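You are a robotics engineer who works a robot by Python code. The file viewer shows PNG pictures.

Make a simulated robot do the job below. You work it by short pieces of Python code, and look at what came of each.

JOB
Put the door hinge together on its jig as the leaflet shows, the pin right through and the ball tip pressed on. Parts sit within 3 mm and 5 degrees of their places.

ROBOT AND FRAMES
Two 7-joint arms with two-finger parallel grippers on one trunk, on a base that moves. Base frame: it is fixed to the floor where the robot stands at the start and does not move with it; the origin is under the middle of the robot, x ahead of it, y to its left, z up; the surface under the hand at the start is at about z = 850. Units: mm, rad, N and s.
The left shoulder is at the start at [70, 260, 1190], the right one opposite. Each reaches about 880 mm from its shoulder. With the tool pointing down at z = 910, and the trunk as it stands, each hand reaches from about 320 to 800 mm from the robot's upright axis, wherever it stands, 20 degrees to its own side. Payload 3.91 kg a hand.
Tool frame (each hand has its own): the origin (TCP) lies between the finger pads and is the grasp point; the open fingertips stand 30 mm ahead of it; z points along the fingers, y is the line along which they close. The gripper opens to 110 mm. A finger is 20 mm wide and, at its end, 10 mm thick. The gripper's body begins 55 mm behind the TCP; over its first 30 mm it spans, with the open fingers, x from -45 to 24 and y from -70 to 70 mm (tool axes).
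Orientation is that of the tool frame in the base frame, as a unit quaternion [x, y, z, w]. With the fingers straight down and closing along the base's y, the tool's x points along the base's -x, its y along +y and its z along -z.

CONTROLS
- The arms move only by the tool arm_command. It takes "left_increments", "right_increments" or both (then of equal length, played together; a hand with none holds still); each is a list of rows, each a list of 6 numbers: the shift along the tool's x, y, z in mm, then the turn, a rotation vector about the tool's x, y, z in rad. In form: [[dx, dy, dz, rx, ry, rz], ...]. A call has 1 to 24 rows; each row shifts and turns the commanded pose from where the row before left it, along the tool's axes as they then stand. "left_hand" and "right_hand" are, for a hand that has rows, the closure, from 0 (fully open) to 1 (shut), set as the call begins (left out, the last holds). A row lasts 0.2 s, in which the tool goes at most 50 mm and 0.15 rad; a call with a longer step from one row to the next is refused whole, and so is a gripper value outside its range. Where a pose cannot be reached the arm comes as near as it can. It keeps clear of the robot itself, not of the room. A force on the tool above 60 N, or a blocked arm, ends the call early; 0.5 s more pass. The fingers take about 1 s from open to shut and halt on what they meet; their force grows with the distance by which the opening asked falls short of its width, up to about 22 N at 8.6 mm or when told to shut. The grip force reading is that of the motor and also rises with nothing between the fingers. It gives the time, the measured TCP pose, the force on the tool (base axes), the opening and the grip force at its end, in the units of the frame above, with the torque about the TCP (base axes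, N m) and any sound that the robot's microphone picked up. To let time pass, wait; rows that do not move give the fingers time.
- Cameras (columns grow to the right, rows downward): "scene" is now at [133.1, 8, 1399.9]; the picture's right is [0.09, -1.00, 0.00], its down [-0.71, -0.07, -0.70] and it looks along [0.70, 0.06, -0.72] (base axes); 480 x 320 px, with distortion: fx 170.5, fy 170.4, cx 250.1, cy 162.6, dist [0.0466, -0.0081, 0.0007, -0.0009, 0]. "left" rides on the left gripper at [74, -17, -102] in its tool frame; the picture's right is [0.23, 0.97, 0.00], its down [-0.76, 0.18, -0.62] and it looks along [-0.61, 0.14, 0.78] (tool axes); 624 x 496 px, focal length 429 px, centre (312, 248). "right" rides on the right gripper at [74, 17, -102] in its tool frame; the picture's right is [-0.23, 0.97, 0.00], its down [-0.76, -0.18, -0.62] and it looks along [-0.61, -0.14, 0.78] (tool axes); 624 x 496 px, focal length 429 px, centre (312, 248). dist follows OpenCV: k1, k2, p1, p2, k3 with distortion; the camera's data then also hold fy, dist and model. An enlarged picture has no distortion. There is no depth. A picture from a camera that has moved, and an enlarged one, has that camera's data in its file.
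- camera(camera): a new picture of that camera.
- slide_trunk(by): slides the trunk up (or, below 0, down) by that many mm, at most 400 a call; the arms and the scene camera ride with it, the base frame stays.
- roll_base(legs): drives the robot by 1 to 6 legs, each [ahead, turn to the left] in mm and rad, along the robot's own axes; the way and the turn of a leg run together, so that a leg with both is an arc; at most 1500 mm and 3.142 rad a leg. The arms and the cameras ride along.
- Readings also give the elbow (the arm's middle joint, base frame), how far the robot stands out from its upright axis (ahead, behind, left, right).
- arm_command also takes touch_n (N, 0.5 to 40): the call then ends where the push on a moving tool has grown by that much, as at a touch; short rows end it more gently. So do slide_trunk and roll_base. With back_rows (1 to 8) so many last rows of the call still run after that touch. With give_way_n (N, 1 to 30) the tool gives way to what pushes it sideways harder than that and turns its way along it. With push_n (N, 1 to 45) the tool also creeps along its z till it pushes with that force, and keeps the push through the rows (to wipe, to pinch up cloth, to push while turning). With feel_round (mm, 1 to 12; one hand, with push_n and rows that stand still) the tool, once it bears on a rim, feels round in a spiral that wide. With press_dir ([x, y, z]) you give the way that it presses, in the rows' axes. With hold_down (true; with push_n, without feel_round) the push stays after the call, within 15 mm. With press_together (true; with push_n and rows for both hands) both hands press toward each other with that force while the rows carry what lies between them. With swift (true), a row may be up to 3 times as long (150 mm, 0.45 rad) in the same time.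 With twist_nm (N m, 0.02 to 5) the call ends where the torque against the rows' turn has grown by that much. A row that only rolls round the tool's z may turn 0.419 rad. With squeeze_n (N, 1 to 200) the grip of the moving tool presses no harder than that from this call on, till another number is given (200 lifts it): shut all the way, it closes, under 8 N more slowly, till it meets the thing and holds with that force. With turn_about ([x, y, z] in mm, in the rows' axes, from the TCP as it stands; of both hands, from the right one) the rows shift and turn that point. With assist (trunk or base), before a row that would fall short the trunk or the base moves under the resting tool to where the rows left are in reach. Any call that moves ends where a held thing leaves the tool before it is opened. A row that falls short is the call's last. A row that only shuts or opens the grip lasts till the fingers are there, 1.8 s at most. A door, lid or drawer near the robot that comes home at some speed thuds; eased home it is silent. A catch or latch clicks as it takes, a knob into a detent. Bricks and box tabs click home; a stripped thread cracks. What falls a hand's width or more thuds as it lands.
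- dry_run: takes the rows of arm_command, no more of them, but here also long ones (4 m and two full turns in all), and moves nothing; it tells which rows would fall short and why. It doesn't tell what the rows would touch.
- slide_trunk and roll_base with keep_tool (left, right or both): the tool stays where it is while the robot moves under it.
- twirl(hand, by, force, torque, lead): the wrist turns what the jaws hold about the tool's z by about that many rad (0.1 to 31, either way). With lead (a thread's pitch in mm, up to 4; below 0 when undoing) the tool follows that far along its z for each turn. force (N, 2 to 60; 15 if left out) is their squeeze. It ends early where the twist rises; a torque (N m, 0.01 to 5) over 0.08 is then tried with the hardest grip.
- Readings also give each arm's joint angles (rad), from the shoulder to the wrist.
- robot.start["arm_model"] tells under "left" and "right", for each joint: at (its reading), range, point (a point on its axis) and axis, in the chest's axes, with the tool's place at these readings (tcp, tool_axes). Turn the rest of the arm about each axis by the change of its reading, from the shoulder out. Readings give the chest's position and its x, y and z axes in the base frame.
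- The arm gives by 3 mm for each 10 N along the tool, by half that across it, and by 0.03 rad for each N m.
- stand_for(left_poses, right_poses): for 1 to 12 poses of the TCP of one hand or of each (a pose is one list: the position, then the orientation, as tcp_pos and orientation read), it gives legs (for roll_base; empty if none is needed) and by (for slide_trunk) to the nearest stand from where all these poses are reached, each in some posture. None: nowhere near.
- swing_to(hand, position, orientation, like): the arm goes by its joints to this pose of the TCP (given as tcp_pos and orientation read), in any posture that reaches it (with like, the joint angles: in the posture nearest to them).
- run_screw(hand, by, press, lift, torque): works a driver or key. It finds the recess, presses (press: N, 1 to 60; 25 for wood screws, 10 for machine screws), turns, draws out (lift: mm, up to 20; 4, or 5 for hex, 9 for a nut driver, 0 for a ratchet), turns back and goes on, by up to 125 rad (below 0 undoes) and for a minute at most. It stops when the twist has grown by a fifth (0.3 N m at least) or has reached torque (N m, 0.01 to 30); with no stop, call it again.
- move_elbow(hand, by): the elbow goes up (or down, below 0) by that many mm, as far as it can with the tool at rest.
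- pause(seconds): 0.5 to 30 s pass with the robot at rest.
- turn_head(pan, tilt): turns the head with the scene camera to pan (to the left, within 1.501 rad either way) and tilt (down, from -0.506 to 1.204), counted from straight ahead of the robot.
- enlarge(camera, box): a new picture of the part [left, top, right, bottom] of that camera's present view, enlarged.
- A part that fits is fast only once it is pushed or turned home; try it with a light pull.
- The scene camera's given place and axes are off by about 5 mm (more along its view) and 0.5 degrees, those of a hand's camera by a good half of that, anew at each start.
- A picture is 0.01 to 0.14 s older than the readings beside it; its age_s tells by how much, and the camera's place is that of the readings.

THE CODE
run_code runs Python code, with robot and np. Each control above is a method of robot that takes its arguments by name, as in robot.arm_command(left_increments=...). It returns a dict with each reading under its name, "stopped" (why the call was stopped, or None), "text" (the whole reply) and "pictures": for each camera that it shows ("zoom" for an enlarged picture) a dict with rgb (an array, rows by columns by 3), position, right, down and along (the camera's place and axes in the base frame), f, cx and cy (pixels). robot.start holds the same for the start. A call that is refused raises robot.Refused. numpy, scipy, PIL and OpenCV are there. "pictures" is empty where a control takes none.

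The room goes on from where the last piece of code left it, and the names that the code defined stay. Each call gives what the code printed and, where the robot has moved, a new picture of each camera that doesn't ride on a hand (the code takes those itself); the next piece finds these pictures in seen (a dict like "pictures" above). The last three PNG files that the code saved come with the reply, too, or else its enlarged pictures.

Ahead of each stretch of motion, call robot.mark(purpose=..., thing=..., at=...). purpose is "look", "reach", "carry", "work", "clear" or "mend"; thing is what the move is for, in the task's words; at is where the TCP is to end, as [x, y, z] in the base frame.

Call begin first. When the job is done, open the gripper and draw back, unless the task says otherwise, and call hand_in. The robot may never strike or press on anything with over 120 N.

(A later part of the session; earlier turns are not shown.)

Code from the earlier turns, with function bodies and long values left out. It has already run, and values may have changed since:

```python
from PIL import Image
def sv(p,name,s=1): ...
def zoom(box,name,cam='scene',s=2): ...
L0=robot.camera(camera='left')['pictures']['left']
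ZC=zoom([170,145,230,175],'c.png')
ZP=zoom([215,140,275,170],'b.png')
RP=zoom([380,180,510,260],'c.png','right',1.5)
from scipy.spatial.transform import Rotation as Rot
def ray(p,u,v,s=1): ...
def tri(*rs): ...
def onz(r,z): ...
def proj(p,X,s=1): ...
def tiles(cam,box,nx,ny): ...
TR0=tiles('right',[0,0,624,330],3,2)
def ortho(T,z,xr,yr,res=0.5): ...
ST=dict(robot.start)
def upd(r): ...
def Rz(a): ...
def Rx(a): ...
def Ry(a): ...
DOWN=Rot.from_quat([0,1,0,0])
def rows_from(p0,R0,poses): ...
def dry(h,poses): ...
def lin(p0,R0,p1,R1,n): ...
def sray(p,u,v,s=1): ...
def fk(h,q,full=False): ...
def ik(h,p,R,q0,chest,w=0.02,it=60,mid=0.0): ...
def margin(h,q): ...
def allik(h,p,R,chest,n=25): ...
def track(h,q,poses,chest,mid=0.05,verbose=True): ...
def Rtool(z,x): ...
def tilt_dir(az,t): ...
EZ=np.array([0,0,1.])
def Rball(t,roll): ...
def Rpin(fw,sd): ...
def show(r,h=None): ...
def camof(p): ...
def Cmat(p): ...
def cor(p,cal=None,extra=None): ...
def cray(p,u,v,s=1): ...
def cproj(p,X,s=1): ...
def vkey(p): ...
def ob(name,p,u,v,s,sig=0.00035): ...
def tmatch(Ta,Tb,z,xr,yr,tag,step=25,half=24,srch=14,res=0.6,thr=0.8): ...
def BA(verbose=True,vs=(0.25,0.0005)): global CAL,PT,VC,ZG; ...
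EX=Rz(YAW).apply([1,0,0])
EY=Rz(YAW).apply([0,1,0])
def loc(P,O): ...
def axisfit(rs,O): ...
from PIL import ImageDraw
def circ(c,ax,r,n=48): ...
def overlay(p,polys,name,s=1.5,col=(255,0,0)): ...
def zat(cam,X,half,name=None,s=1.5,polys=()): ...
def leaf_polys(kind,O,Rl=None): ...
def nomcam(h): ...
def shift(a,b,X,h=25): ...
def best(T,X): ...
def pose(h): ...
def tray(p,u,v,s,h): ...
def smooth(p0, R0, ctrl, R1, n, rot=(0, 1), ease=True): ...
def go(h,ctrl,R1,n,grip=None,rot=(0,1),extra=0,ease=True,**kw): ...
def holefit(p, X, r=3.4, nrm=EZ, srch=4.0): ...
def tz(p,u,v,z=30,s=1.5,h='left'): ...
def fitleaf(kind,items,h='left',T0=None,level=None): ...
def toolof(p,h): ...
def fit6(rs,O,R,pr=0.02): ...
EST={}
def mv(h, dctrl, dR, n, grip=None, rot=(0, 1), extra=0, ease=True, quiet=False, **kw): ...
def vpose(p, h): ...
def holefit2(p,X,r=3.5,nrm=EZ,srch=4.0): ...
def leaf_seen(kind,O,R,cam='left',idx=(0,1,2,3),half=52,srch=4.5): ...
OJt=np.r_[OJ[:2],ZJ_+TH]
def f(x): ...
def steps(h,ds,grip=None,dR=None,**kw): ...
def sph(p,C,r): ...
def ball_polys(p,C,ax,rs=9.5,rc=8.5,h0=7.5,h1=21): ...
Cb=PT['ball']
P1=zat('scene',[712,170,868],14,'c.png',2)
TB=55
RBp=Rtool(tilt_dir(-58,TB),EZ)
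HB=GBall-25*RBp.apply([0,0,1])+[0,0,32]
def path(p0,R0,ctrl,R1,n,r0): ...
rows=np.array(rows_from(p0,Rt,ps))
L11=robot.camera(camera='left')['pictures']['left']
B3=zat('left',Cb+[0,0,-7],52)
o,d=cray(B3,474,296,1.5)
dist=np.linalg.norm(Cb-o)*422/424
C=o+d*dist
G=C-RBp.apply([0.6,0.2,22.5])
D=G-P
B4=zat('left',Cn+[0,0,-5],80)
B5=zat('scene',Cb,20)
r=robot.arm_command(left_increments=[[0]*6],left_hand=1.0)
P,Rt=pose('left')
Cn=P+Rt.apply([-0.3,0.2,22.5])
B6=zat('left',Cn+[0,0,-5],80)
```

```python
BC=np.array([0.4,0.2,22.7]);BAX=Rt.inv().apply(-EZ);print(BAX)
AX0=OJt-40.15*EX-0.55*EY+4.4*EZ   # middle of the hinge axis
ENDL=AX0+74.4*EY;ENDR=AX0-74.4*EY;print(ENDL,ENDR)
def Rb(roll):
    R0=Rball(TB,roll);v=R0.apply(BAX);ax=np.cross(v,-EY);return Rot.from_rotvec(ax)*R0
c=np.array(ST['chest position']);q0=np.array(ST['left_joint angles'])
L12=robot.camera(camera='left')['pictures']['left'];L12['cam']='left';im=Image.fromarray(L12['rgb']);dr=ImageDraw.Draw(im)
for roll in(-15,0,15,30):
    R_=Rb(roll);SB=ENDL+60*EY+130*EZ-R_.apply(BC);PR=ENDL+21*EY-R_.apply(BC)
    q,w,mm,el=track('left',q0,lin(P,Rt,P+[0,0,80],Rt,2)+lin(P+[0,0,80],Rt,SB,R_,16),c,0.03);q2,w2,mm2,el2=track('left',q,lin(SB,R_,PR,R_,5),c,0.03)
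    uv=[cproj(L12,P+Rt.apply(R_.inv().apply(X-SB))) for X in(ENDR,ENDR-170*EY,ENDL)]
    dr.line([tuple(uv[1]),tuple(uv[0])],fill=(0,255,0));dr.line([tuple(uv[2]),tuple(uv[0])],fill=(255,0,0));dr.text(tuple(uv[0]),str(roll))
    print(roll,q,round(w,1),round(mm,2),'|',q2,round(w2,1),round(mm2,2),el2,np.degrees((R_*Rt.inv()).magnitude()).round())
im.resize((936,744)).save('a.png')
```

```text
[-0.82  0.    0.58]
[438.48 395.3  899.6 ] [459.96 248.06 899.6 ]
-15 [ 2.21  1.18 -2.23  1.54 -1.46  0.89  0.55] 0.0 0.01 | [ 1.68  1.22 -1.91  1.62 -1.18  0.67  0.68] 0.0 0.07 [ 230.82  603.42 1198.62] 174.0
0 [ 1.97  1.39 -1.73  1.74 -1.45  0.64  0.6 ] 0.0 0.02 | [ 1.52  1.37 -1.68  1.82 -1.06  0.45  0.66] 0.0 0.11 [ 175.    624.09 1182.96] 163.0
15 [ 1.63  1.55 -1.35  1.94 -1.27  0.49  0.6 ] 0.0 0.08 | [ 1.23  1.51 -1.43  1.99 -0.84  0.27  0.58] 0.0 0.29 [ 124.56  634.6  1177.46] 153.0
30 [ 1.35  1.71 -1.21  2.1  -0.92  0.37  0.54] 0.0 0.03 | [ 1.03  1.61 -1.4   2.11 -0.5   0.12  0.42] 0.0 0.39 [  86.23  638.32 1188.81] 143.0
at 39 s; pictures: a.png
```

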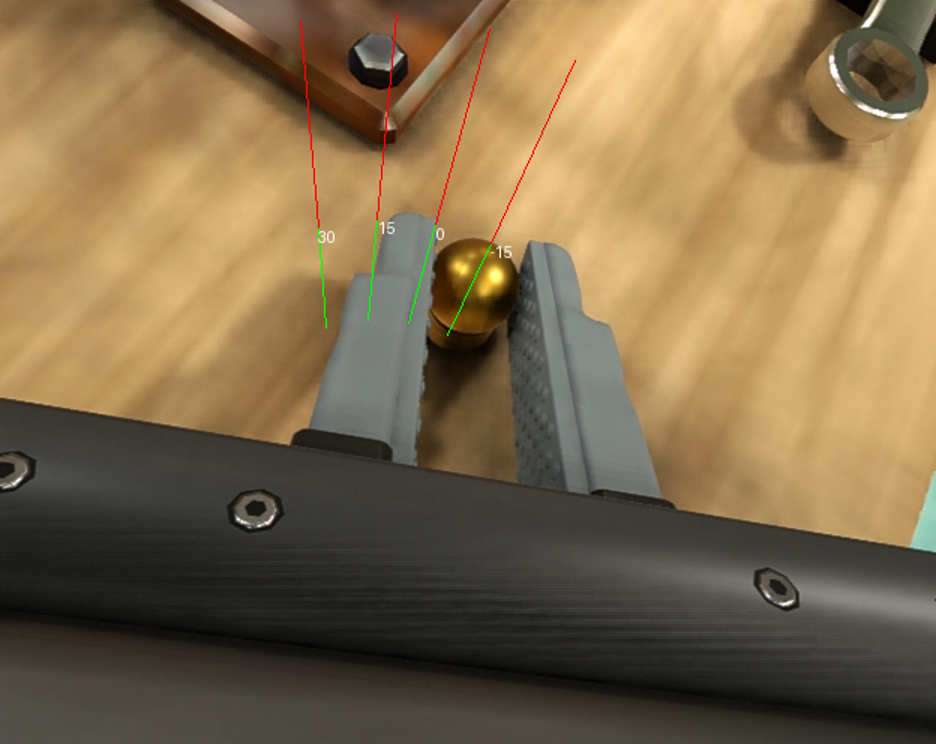

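```python
RBf=Rb(25);SB=ENDL+60*EY+8*EX+125*EZ-RBf.apply(BC)
p0=P.copy();EST['left']=p0
ps=path(p0,Rt,[p0+[0,0,110],[480,-60,950],[450,250,980],SB],RBf,24,2)
rows=np.array(rows_from(p0,Rt,ps));print(np.linalg.norm(rows[:,:3],axis=1).max(),np.linalg.norm(rows[:,3:],axis=1).max())
q=q0.copy();mn=[]
for p,R_ in ps:
    q,e,er,el=ik('left',p,R_,q,c,mid=0.03,it=15);w=fk('left',q,True)[2][5]+c
    low=min((p+R_.apply([a,b,z_]))[2] for a,b,z_ in[(10,20,31),(10,-20,31),(-10,20,31),(-10,-20,31),(-45,70,-55),(-45,-70,-55),(100,0,-75),(-22,0,42)])
    seg=np.array([w+(el-w)*t for t in np.linspace(0,1,12)]+[w+(p-w)*t for t in np.linspace(0,1,8)]+[p+R_.apply([74,-17,-102])])
    dmin=min(np.linalg.norm(seg-X,axis=1).min() for X in np.array([[456,25,1177],[456,-94,1177],[456,36,1262],[382,-17,1300]]))
    mn.append((round(p[1]),round(low),round(dmin)))
print(mn)
t=robot.dry_run(left_increments=rows.tolist())['text'];print(t)
if t.startswith('every') and min(m[2] for m in mn)>90:
    robot.mark(purpose='carry',thing='ball tip',at=SB.tolist())
    r=robot.arm_command(left_increments=rows.tolist());show(r);print(ST['left_elbow'])
    P,Rt=pose('left');print(P-SB,np.degrees((Rt*RBf.inv()).as_rotvec()));EST['left']=SB.copy()
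    L13=robot.camera(camera='left')['pictures']['left'];L13['cam']='left';overlay(L13,leaf_polys('A',OJt)+leaf_polys('B',OJt-100*EX),'a.png')
    Cn=P+Rt.apply(BC);B7=zat('left',Cn+5*Rt.apply(BAX),80);overlay(B7,ball_polys(B7,Cn,Rt.apply(BAX),10.35,8.7),'b.png')
    B8=zat('scene',Cn,20);overlay(B8,ball_polys(B8,Cn,Rt.apply(BAX),10.35,8.7),'c.png',2)
```

```text
38.10649025913236 0.12319942327843694
[(-198, 858, 100), (-192, 876, 98), (-178, 893, 98), (-155, 905, 102), (-128, 913, 108), (-98, 919, 115), (-66, 924, 118), (-31, 928, 117), (4, 932, 131), (41, 936, 156), (78, 940, 183), (116, 943, 204), (154, 947, 226), (191, 951, 250), (227, 957, 273), (263, 962, 298), (297, 967, 323), (329, 972, 347), (359, 978, 372), (387, 984, 395), (412, 989, 416), (434, 995, 434), (452, 1001, 450), (467, 1005, 463)]
every row is in reach
t 44.4 stopped: None
left [ 434.   467.2 1040.4] [0.661, 0.659, -0.041, 0.356] F [-1.2, 1.1, -1.2] T [0.06, 0.04, 0.02] open 19.3 grip 22.1 q [2.128, 1.611, -1.888, 1.995, -1.115, 0.4, 0.546]
right [ 455.9  -34.  1207.4] [0.0, 1.0, 0.0, 0.0] F [0.0, -0.2, 1.0] T [0.01, -0.01, 0.03] open 109.9 grip 0.1 q [2.578, 0.023, -2.117, 1.688, -0.918, 0.942, -3.011]
left joints allow a turn about the tool's z of: [3.491, -2.443]
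chest [0.4, 0.7, 1189.3] base [-2.4, -1.3, -0.004]
[90.1, 637.8, 1189.0]
[ 6.19 -1.08  0.36] [-0.1   0.33 -0.43]
at 44 s; pictures: scene, a.png, b.png, c.png
```

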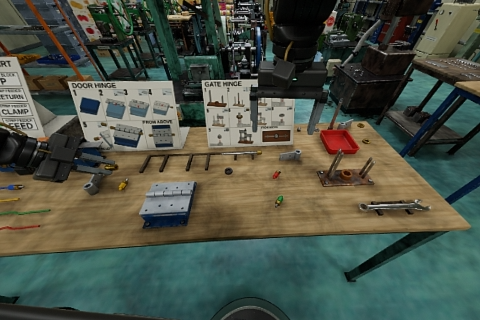

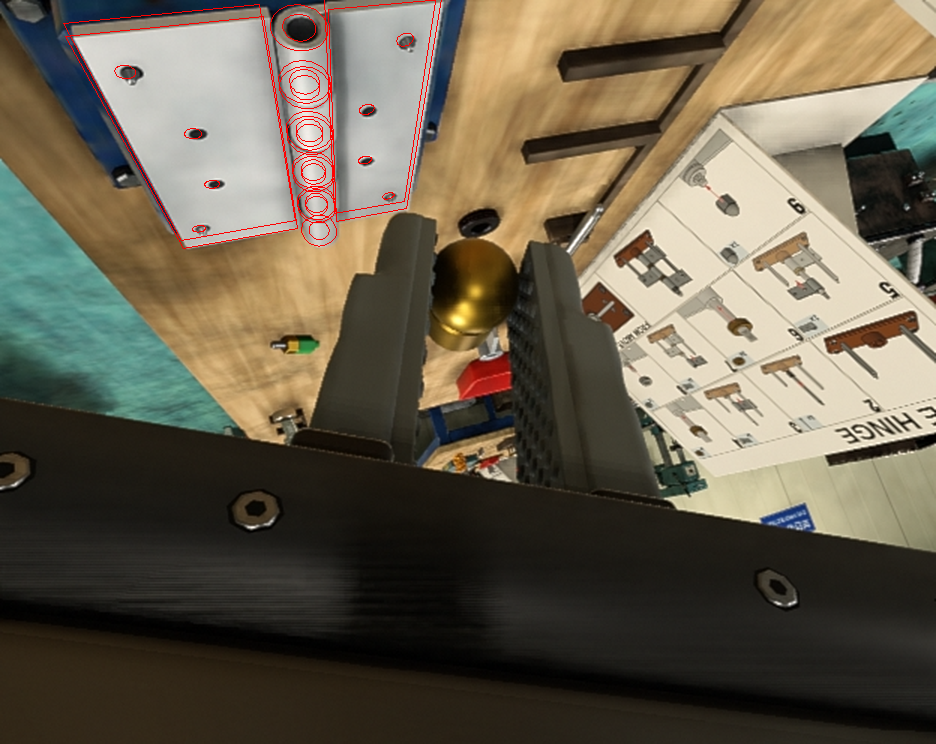

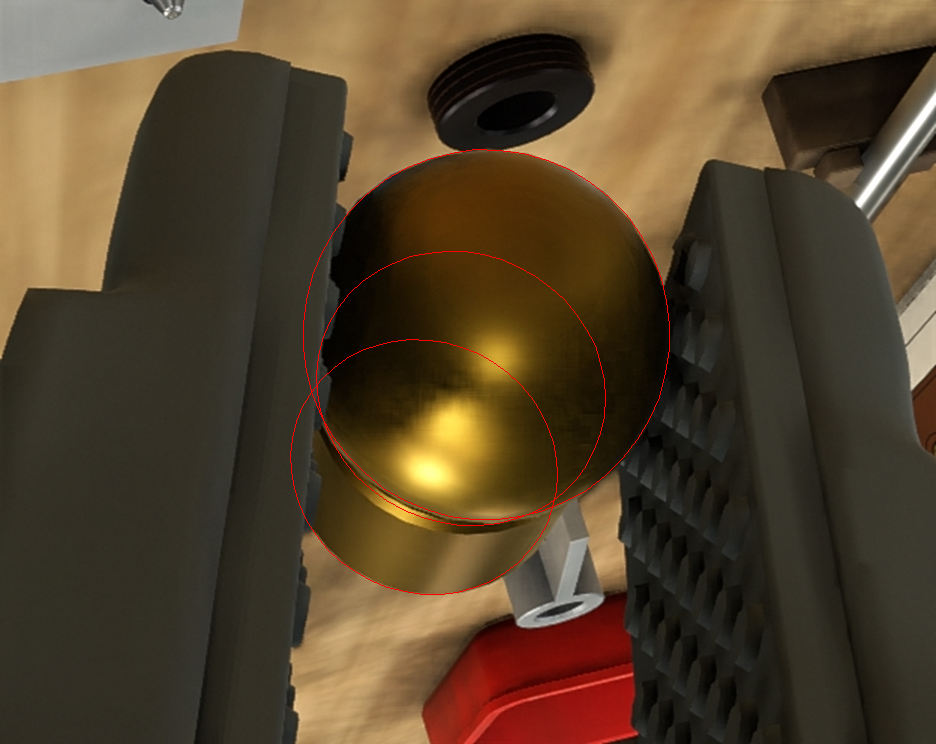

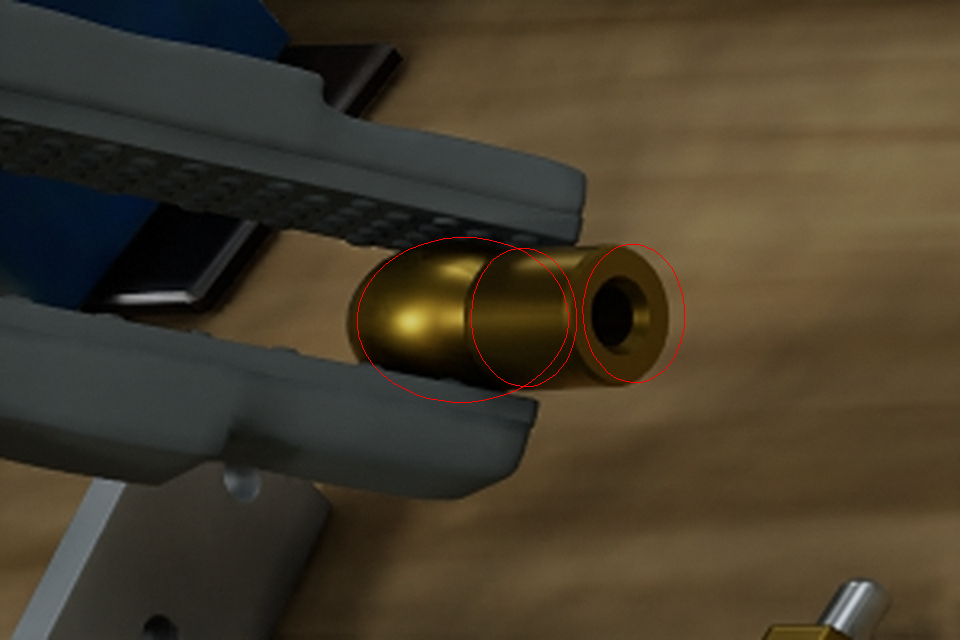

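```python
PH=np.array([714.43,21.43,875.68])
def online(r,O,a):
    o,d=r;A=np.c_[a,-d];t=np.linalg.lstsq(A,o-O,rcond=None)[0];return round(t[0],2),round(np.linalg.norm(O+a*t[0]-o-d*t[1]),2)
for p,u,v,s in[(ZP,668,285,2),(ZP,745,285,2),(RP,222,434,1.5),(RP,103,466,1.5),(P1,300,384,2),(P1,380,382,2),(P1,400,377,2),(ZP,101,308,2)]:print(online(cray(p,u,v,s),PH,EY))
def pin_polys(H,a):
    # H: the head's inner face on the axis, a: toward the tip
    P=[circ(H+a*t,a,r) for t,r in PINP];return P
PINP=[(-20.5,6.5),(-18,9),(-1,9),(0,5),(147,5),(150,3.5),(160,3.5),(161.5,2.5)]
H0=PH+10*EY
P2=zat('scene',PH+10*EY,14,'a.png',2,pin_polys(H0,EY));P3=zat('scene',PH+155*EY,14,'b.png',2,pin_polys(H0,EY));P4=zat('right',PH+15*EY,45,'c.png',1.5,pin_polys(H0,EY))
```

```text
(np.float64(11.25), np.float64(0.46))
(np.float64(-10.88), np.float64(0.41))
(np.float64(10.27), np.float64(0.29))
(np.float64(-10.64), np.float64(0.38))
(np.float64(173.07), np.float64(0.36))
(np.float64(161.78), np.float64(0.19))
(np.float64(158.92), np.float64(0.79))
(np.float64(173.24), np.float64(0.3))
at 44 s; pictures: a.png, b.png, c.png
```

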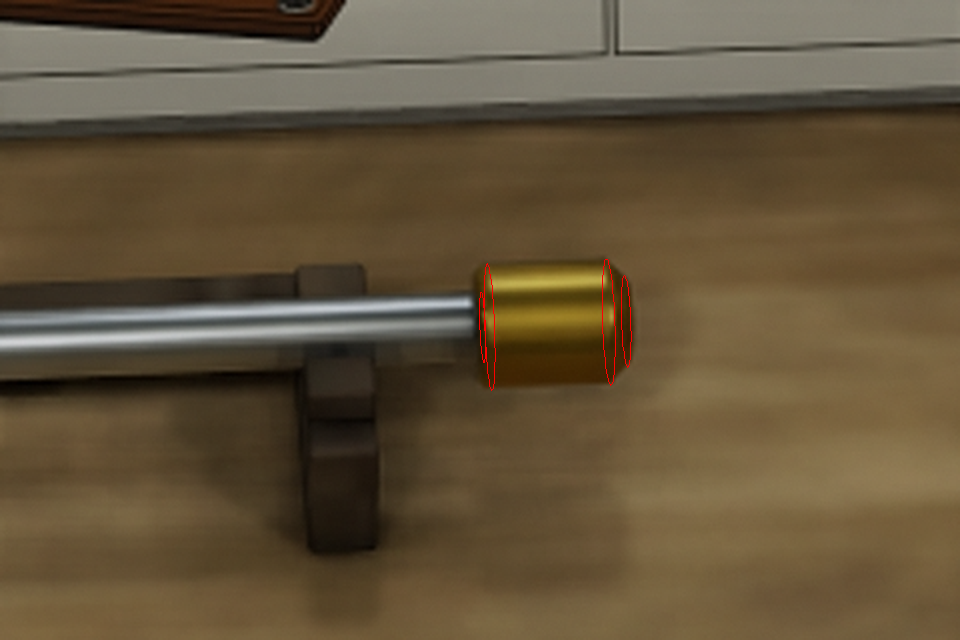

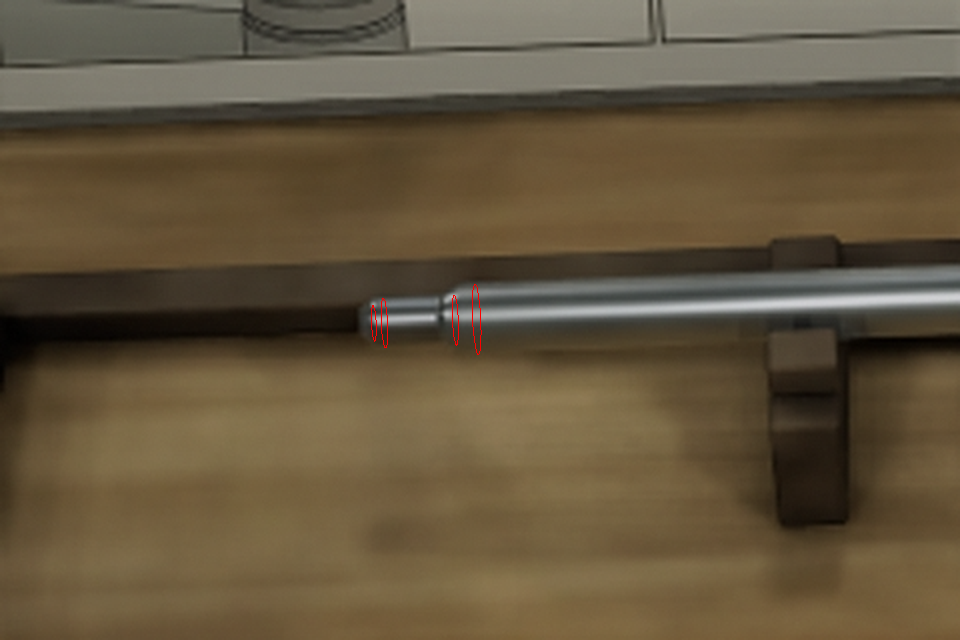

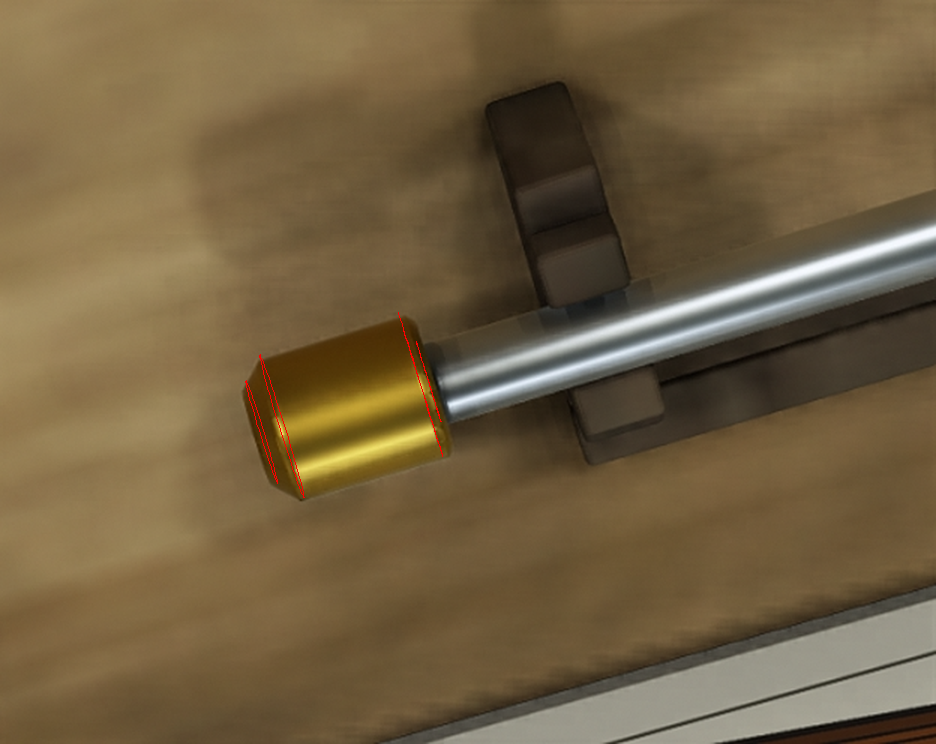

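```python
H0=PH+11*EY
PINP=[(-22,6.3),(-19,9),(-1,9),(0,5),(148,4.9),(151,3.4),(161,3.4),(162.5,2.4)]
qR=np.array(ST['right_joint angles']);PR0,RR0=pose('right');print(PR0,np.degrees((RR0*DOWN.inv()).as_rotvec()))
SD=30;FW=22
def tcp_for(H,R): return H-15*EY-R.apply([0,0,30.5-8])
Rg=Rpin(FW,SD);GP=tcp_for(H0,Rg)
for fw in(0,10,22):
    q=qR;pp,RR=PR0,RR0;o=[]
    for nm,p,R_ in[('pin',GP,Rg),('pre',tcp_for(ENDR-170*EY,Rpin(fw,SD)),Rpin(fw,SD)),('in',tcp_for(ENDR+12*EY,Rpin(fw,SD)),Rpin(fw,SD))]:
        q,w,mm,el=track('right',q,lin(pp,RR,p,R_,8),c,0.03);pp,RR=np.array(p),R_;print(fw,nm,q,round(w,1),round(mm,2),el)
CMD={'right':(np.array([456.0,-34.3,1207.1]),DOWN)}
HP=GP-28*Rg.apply([0,0,1])+[0,0,12]
ps=smooth(*CMD['right'],[CMD['right'][0]+[110,0,-60],HP-70*Rg.apply([0,0,1]),HP],Rg,15)
rows=np.array(rows_from(*CMD['right'],ps));print(np.linalg.norm(rows[:,:3],axis=1).max(),np.linalg.norm(rows[:,3:],axis=1).max())
print(robot.dry_run(right_increments=rows.tolist()+rows_from(HP,Rg,[(GP,Rg),(GP+[0,0,40],Rg),(tcp_for(ENDR-170*EY,Rpin(0,SD)),Rpin(0,SD)),(tcp_for(ENDR+12*EY,Rpin(0,SD)),Rpin(0,SD))]))['text'])
# gate-hinge leaflet
print(onz(cray(ZC,614,127,2),850.3),onz(cray(ZP,900,178,2),850.3),GP,HP)
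```

```text
[ 456.59  -34.03 1206.89] [-0.02  0.01  0.  ]
0 pin [ 1.55  0.1  -1.93  0.95 -0.61  0.3  -2.34] 0.0 0.15 [ 450.44 -270.34 1171.86]
0 pre [ 1.55  0.2  -1.69  1.67 -0.94  0.09 -1.8 ] 0.0 0.52 [ 448.41 -304.52 1179.55]
0 in [ 1.55 -0.28 -1.7   1.22 -0.93  0.12 -1.74] 0.0 0.12 [ 425.88 -125.99 1179.18]
10 pin [ 1.55  0.1  -1.93  0.95 -0.61  0.3  -2.34] 0.0 0.15 [ 450.44 -270.34 1171.86]
10 pre [ 1.53  0.23 -1.67  1.8  -0.92 -0.14 -1.82] 0.0 0.54 [ 446.59 -316.2  1172.26]
10 in [ 1.52 -0.25 -1.67  1.37 -0.93 -0.13 -1.76] 0.0 0.15 [ 429.41 -136.87 1169.99]
22 pin [ 1.55  0.1  -1.93  0.95 -0.61  0.3  -2.34] 0.0 0.15 [ 450.44 -270.34 1171.86]
22 pre [ 1.49  0.25 -1.67  1.93 -0.9  -0.41 -1.87] 0.0 0.56 [ 444.07 -325.21 1157.02]
22 in [ 1.47 -0.23 -1.65  1.5  -0.94 -0.42 -1.81] 0.0 0.17 [ 430.18 -143.68 1151.99]
32.36166080381739 0.11566593960288919
every row is in reach
[755.97 274.72 850.3 ] [797.74 -35.23 850.3 ] [709.41   5.29 893.75] [702.44  -9.88 928.23]
at 44 s; pictures: scene
```

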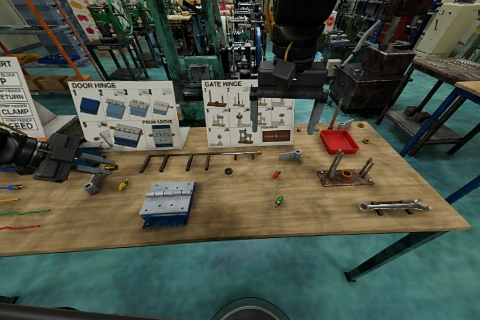

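```python
def run(h,ps,grip=None,extra=0,**kw):
    rows=rows_from(*CMD[h],ps)+[[0.]*6]*extra;a={h+'_increments':rows}
    if grip is not None:a[h+'_hand']=float(grip)
    r=robot.arm_command(**a,**kw);show(r,h);CMD[h]=(np.array(ps[-1][0],float),ps[-1][1]);p,R=pose(h)
    print('cmd',CMD[h][0],'cam-cmd',p-CMD[h][0],'read-cmd',np.array(ST[h+'_tcp_pos'])-CMD[h][0],'rot err deg',np.degrees((R*CMD[h][1].inv()).as_rotvec()));return r
robot.mark(purpose='reach',thing='hinge pin',at=HP.tolist())
run('right',ps,grip=1-42/110)
R1_=robot.camera(camera='right')['pictures']['right'];R1_['cam']='right';overlay(R1_,pin_polys(H0,EY),'a.png')
R2_=zat('right',H0+2*EY,90,'b.png',1.5,pin_polys(H0,EY))
```

```text
t 48.0 stopped: None
right [701.1 -10.7 928.3] [0.584, 0.749, 0.305, -0.074] F [0.3, 0.2, -0.3] T [0.0, -0.01, 0.0] open 42.1 grip 0.0 q [1.646, 0.164, -1.986, 1.091, -0.579, 0.312, -2.246]
right joints allow a turn about the tool's z of: [6.283, -1.222]
chest [0.3, 0.6, 1189.3] base [-2.4, -1.3, -0.004]
cmd [702.44  -9.88 928.23] cam-cmd [-0.21  0.27 -1.27] read-cmd [-1.34 -0.82  0.07] rot err deg [0.01 0.11 0.03]
at 48 s; pictures: scene, a.png, b.png
```

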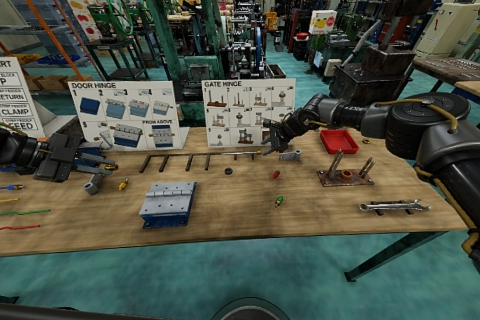

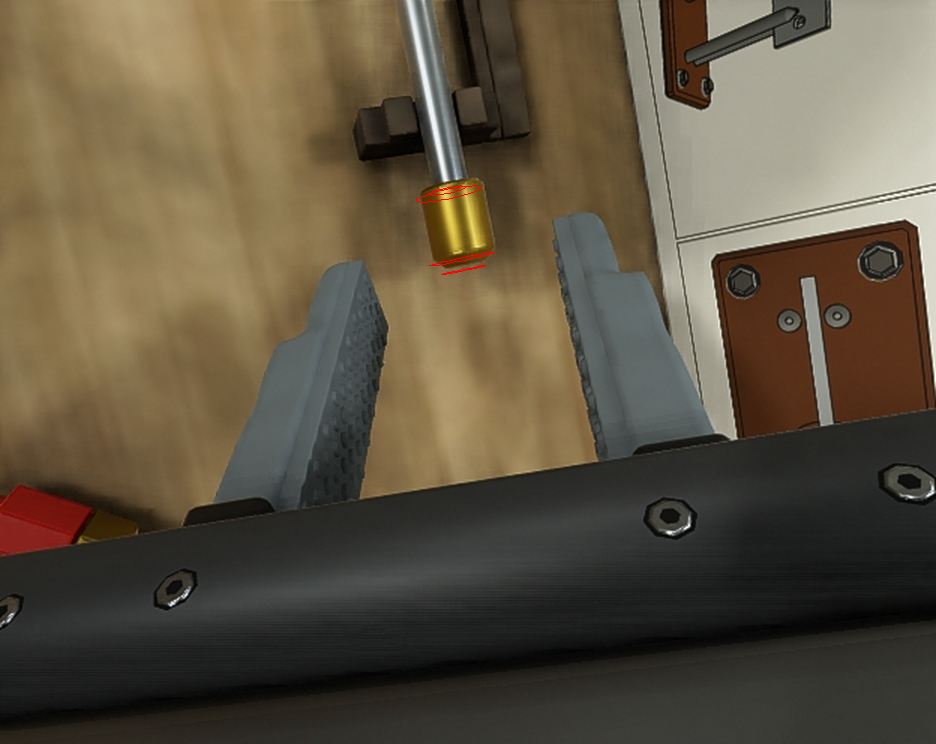

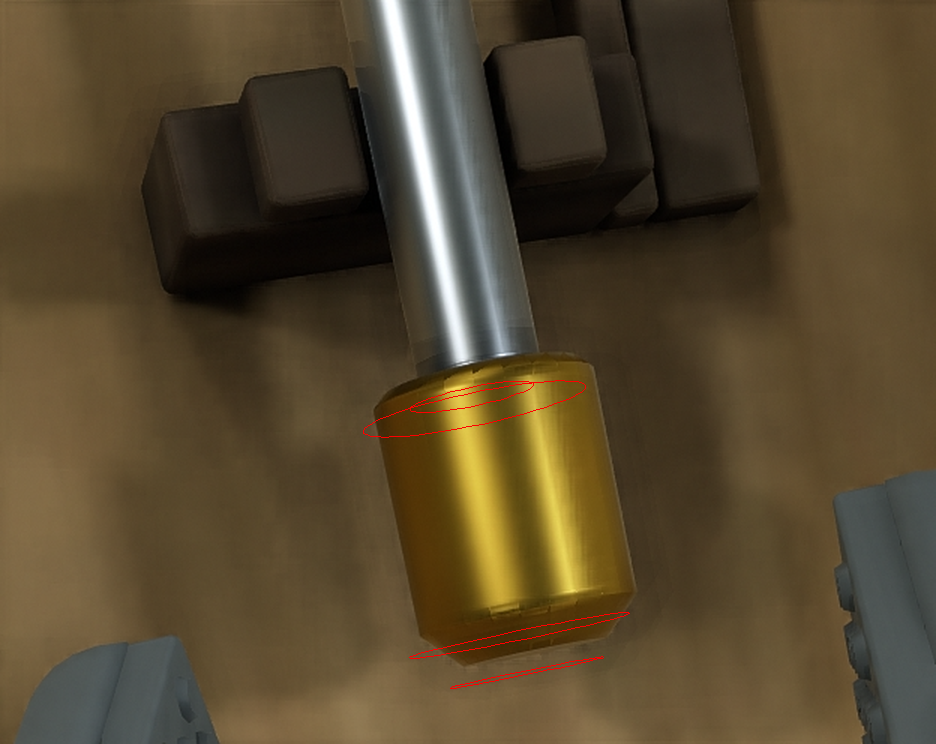

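```python
print(tz(R2_,835,492,30,1.5,'right'),tz(R2_,179,636,30,1.5,'right'),tz(R2_,884,484,30,1.5,'right'),tz(R2_,127,644,30,1.5,'right'))
for u,v in[(712,186),(712,262),(225,289),(262,352)]:print(tz(TR0[0]|{'f':L0['f'],'cx':312,'cy':248},u,v,30,1.5,'right'))
P,Rt=pose('right')
# corners of the head's cylinder part, as seen
pts=[(374,411),(594,364),(419,636),(636,595)]
mid1=cray(R2_,484,387.5,1.5);mid2=cray(R2_,527.5,615.5,1.5)
for z in(874.7,875.7,876.7):
    a,b=onz(mid1,z),onz(mid2,z);w=[np.linalg.norm(np.cross(cray(R2_,*p,1.5)[1],EY)/np.linalg.norm(np.cross(cray(R2_,*p,1.5)[1],EY))*0)+online(cray(R2_,*p,1.5),(a+b)/2,EY)[1] for p in pts]
    print(z,loc(a,H0),loc(b,H0),w)
Ps=zat('scene',H0,16,'a.png',2,pin_polys(H0,EY)+[np.array([P+Rt.apply([x_,y_,30]) for x_,y_ in[(-10,21),(10,21),(10,-21),(-10,-21),(-10,21)]])])
```

```text
[10.86 21.85 30.  ] [ 10.61 -22.29  30.  ] [10.69 24.97 30.  ] [ 10.84 -25.88  30.  ]
[10.46 56.14 30.  ]
[-8.31 56.15 30.  ]
[ 10.75 -57.07  30.  ]
[ -8.64 -56.35  30.  ]
874.7 [ 1.36  0.78 -0.98] [  1.21 -17.45  -0.98] [np.float64(8.89), np.float64(9.0), np.float64(8.98), np.float64(8.82)]
875.7 [1.08 0.62 0.02] [  0.94 -17.5    0.02] [np.float64(8.84), np.float64(8.95), np.float64(8.93), np.float64(8.77)]
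876.7 [0.81 0.47 1.02] [  0.66 -17.55   1.02] [np.float64(8.79), np.float64(8.9), np.float64(8.88), np.float64(8.72)]
at 48 s; pictures: a.png
```

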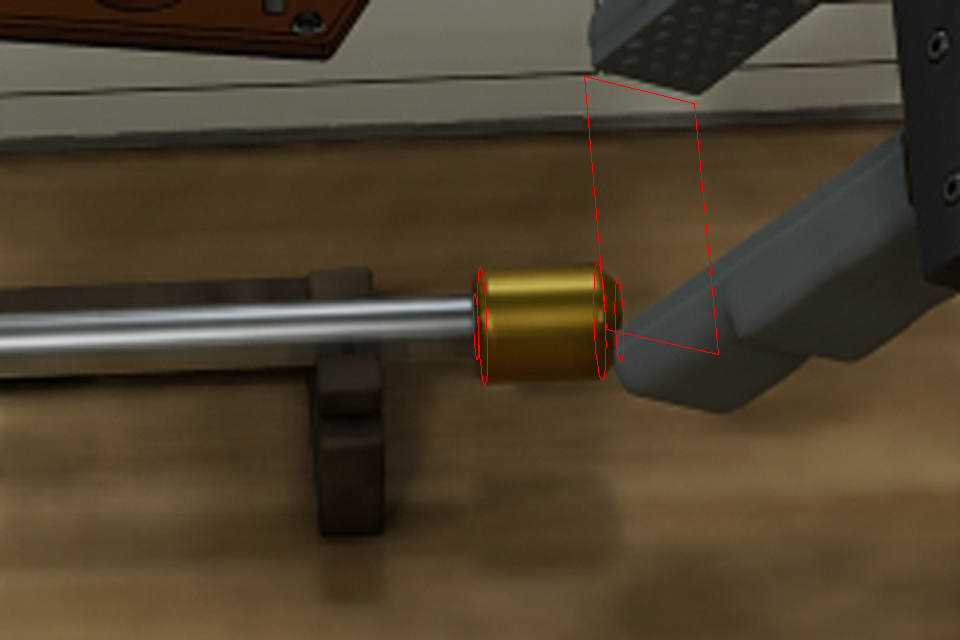

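```python
FR=np.array([2.0,0,20.0])
Hc=H0+0.5*EX+1.4*EY+2.1*EZ
G=Hc-15*EY-Rg.apply(FR);D=G-P;print(D)
p0=CMD['right'][0]
robot.mark(purpose='reach',thing='hinge pin',at=(p0+D).tolist())
run('right',smooth(p0,Rg,[p0+D-18*Rg.apply([0,0,1]),p0+D],Rg,5),grip=1-30/110)
P,Rt=pose('right');Hn=P+Rt.apply(FR)+15*EY
R3_=zat('right',Hn-8*EY,90,'a.png',1.5,pin_polys(Hn,EY))
Ps=zat('scene',H0,16,'b.png',2,pin_polys(H0,EY))
```

```text
[  8.72  16.04 -34.05]
t 49.4 stopped: None
right [711.2   7.  893.9] [0.584, 0.749, 0.305, -0.074] F [-0.5, -0.6, 1.4] T [-0.01, -0.02, 0.01] open 30.4 grip 0.1 q [1.578, 0.089, -2.011, 0.956, -0.545, 0.34, -2.274]
right joints allow a turn about the tool's z of: [6.283, -1.222]
chest [0.3, 0.6, 1189.3] base [-2.4, -1.3, -0.004]
cmd [711.16   6.16 894.18] cam-cmd [1.37 0.56 0.12] read-cmd [ 0.04  0.84 -0.28] rot err deg [-0.03  0.05 -0.1 ]
at 49 s; pictures: scene, a.png, b.png
```

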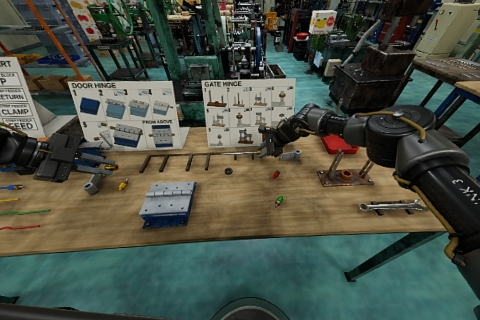

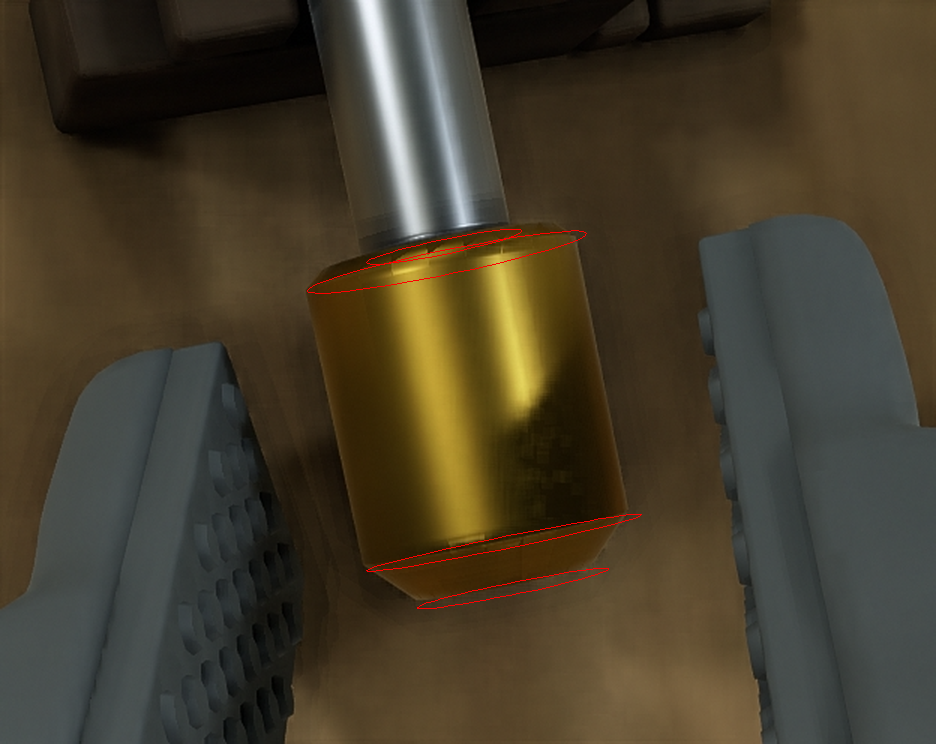

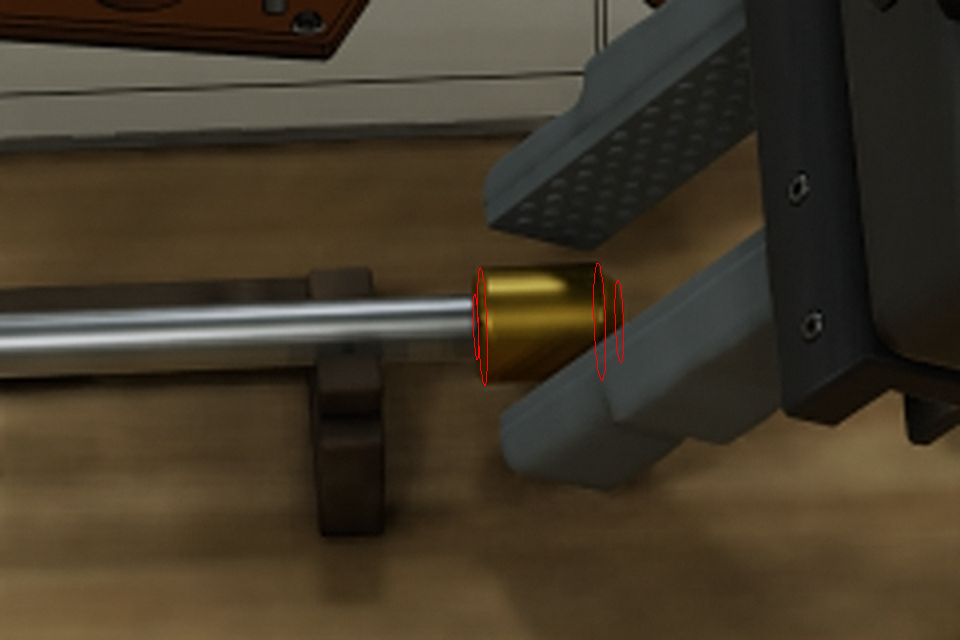

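```python
r=robot.arm_command(right_increments=[[0]*6],right_hand=1.0);show(r,'right')
R4_=zat('right',Hn-8*EY,90,'a.png',1.5,pin_polys(Hn,EY))
assert 14<ST['right_opening']<19 and np.linalg.norm(ST['right_ft_force'])<8
p0=CMD['right'][0];D=(ENDR-169.5*EY)-H0+[0,0,0.6];print(D)
robot.mark(purpose='carry',thing='hinge pin',at=(p0+D).tolist())
run('right',smooth(p0,Rg,[p0+[0,0,70],p0+[-40,0,45],p0+D-50*EY+[20,0,8],p0+D],Rg,12))
Hn=ENDR-169.5*EY
R5_=zat('right',Hn-8*EY,90)
S12=zat('scene',ENDR-75*EY,45,'b.png',2,pin_polys(Hn,EY)+leaf_polys('A',OJt-0.6*EY))
L14=zat('left',ENDR-30*EY,70,'c.png',1.5,pin_polys(Hn,EY)+leaf_polys('A',OJt-0.6*EY))
```

```text
t 50.2 stopped: None
right [711.4   7.2 893.6] [0.583, 0.749, 0.305, -0.073] F [0.1, -0.5, 0.3] T [-0.01, 0.03, 0.01] open 17.1 grip 22.3 q [1.578, 0.087, -2.012, 0.955, -0.545, 0.34, -2.274]
right joints allow a turn about the tool's z of: [6.283, -1.222]
chest [0.4, 0.7, 1189.3] base [-2.4, -1.3, -0.004]
[-228.41   48.02   24.52]
t 53.2 stopped: None
right [483.3  54.2 918.9] [0.583, 0.75, 0.304, -0.072] F [-0.2, 0.1, -0.5] T [-0.1, -0.05, 0.0] open 17.0 grip 22.2 q [1.653, 0.208, -1.908, 1.937, -0.679, -0.358, -1.794]
right joints allow a turn about the tool's z of: [5.061, -1.396]
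chest [-0.4, 0.5, 1192.6] base [-2.4, -1.3, -0.004]
cmd [482.75  54.18 918.7 ] cam-cmd [0.04 0.97 0.86] read-cmd [0.55 0.02 0.2 ] rot err deg [-0.19  0.17 -0.01]
at 53 s; pictures: scene, a.png, b.png, c.png
```

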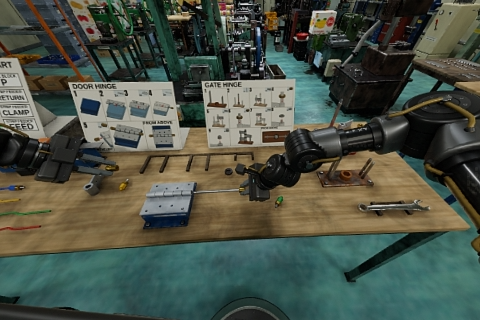

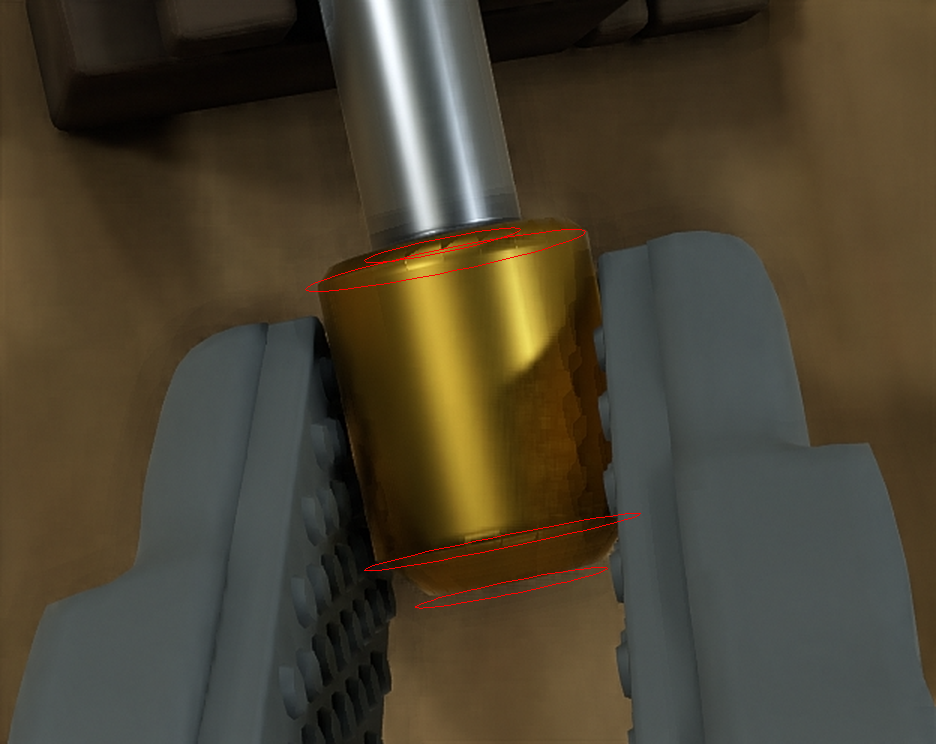

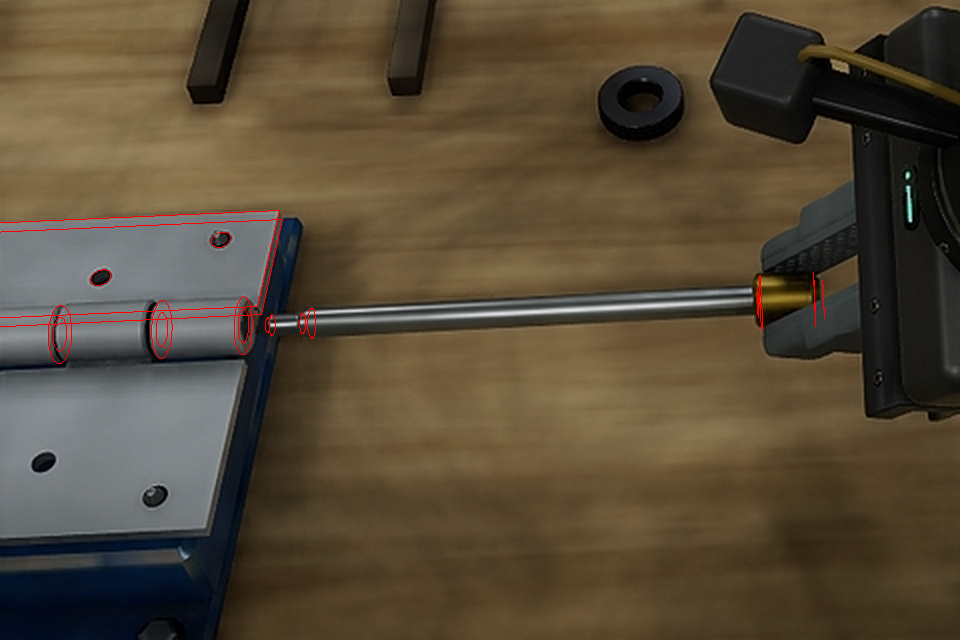

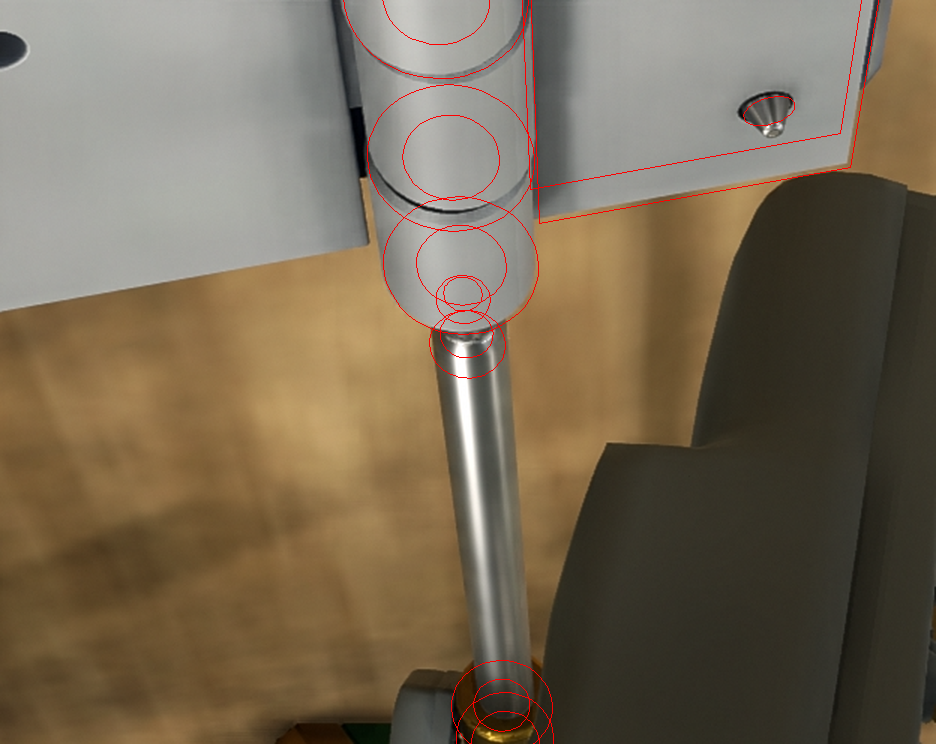

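```python
OAs=OJt-0.16*EX-0.6*EY
pol=pin_polys(Hn,EY)+leaf_polys('A',OAs)+leaf_polys('B',OJt-100.1*EX-0.1*EY)
def side(ims,name):
    W=sum(i.width for i in ims);H=max(i.height for i in ims);o=Image.new('RGB',(W,H));x=0
    for i in ims:o.paste(i,(x,0));x+=i.width
    o.save(name)
Sa=zat('scene',ENDR-8*EY,10);Sb=zat('scene',Hn,10);La=zat('left',ENDR-12*EY,26);Lb=zat('left',Hn,22)
side([overlay(Sa,[],None,1.5),overlay(Sa,pol,None,1.5)],'a.png');side([overlay(La,[],None,1.2),overlay(La,pol,None,1.2)],'b.png');side([overlay(Sb,pol,None,1.5),overlay(Lb,pol,None,1.2)],'c.png')
```

```text
at 53 s; pictures: a.png, b.png, c.png
```

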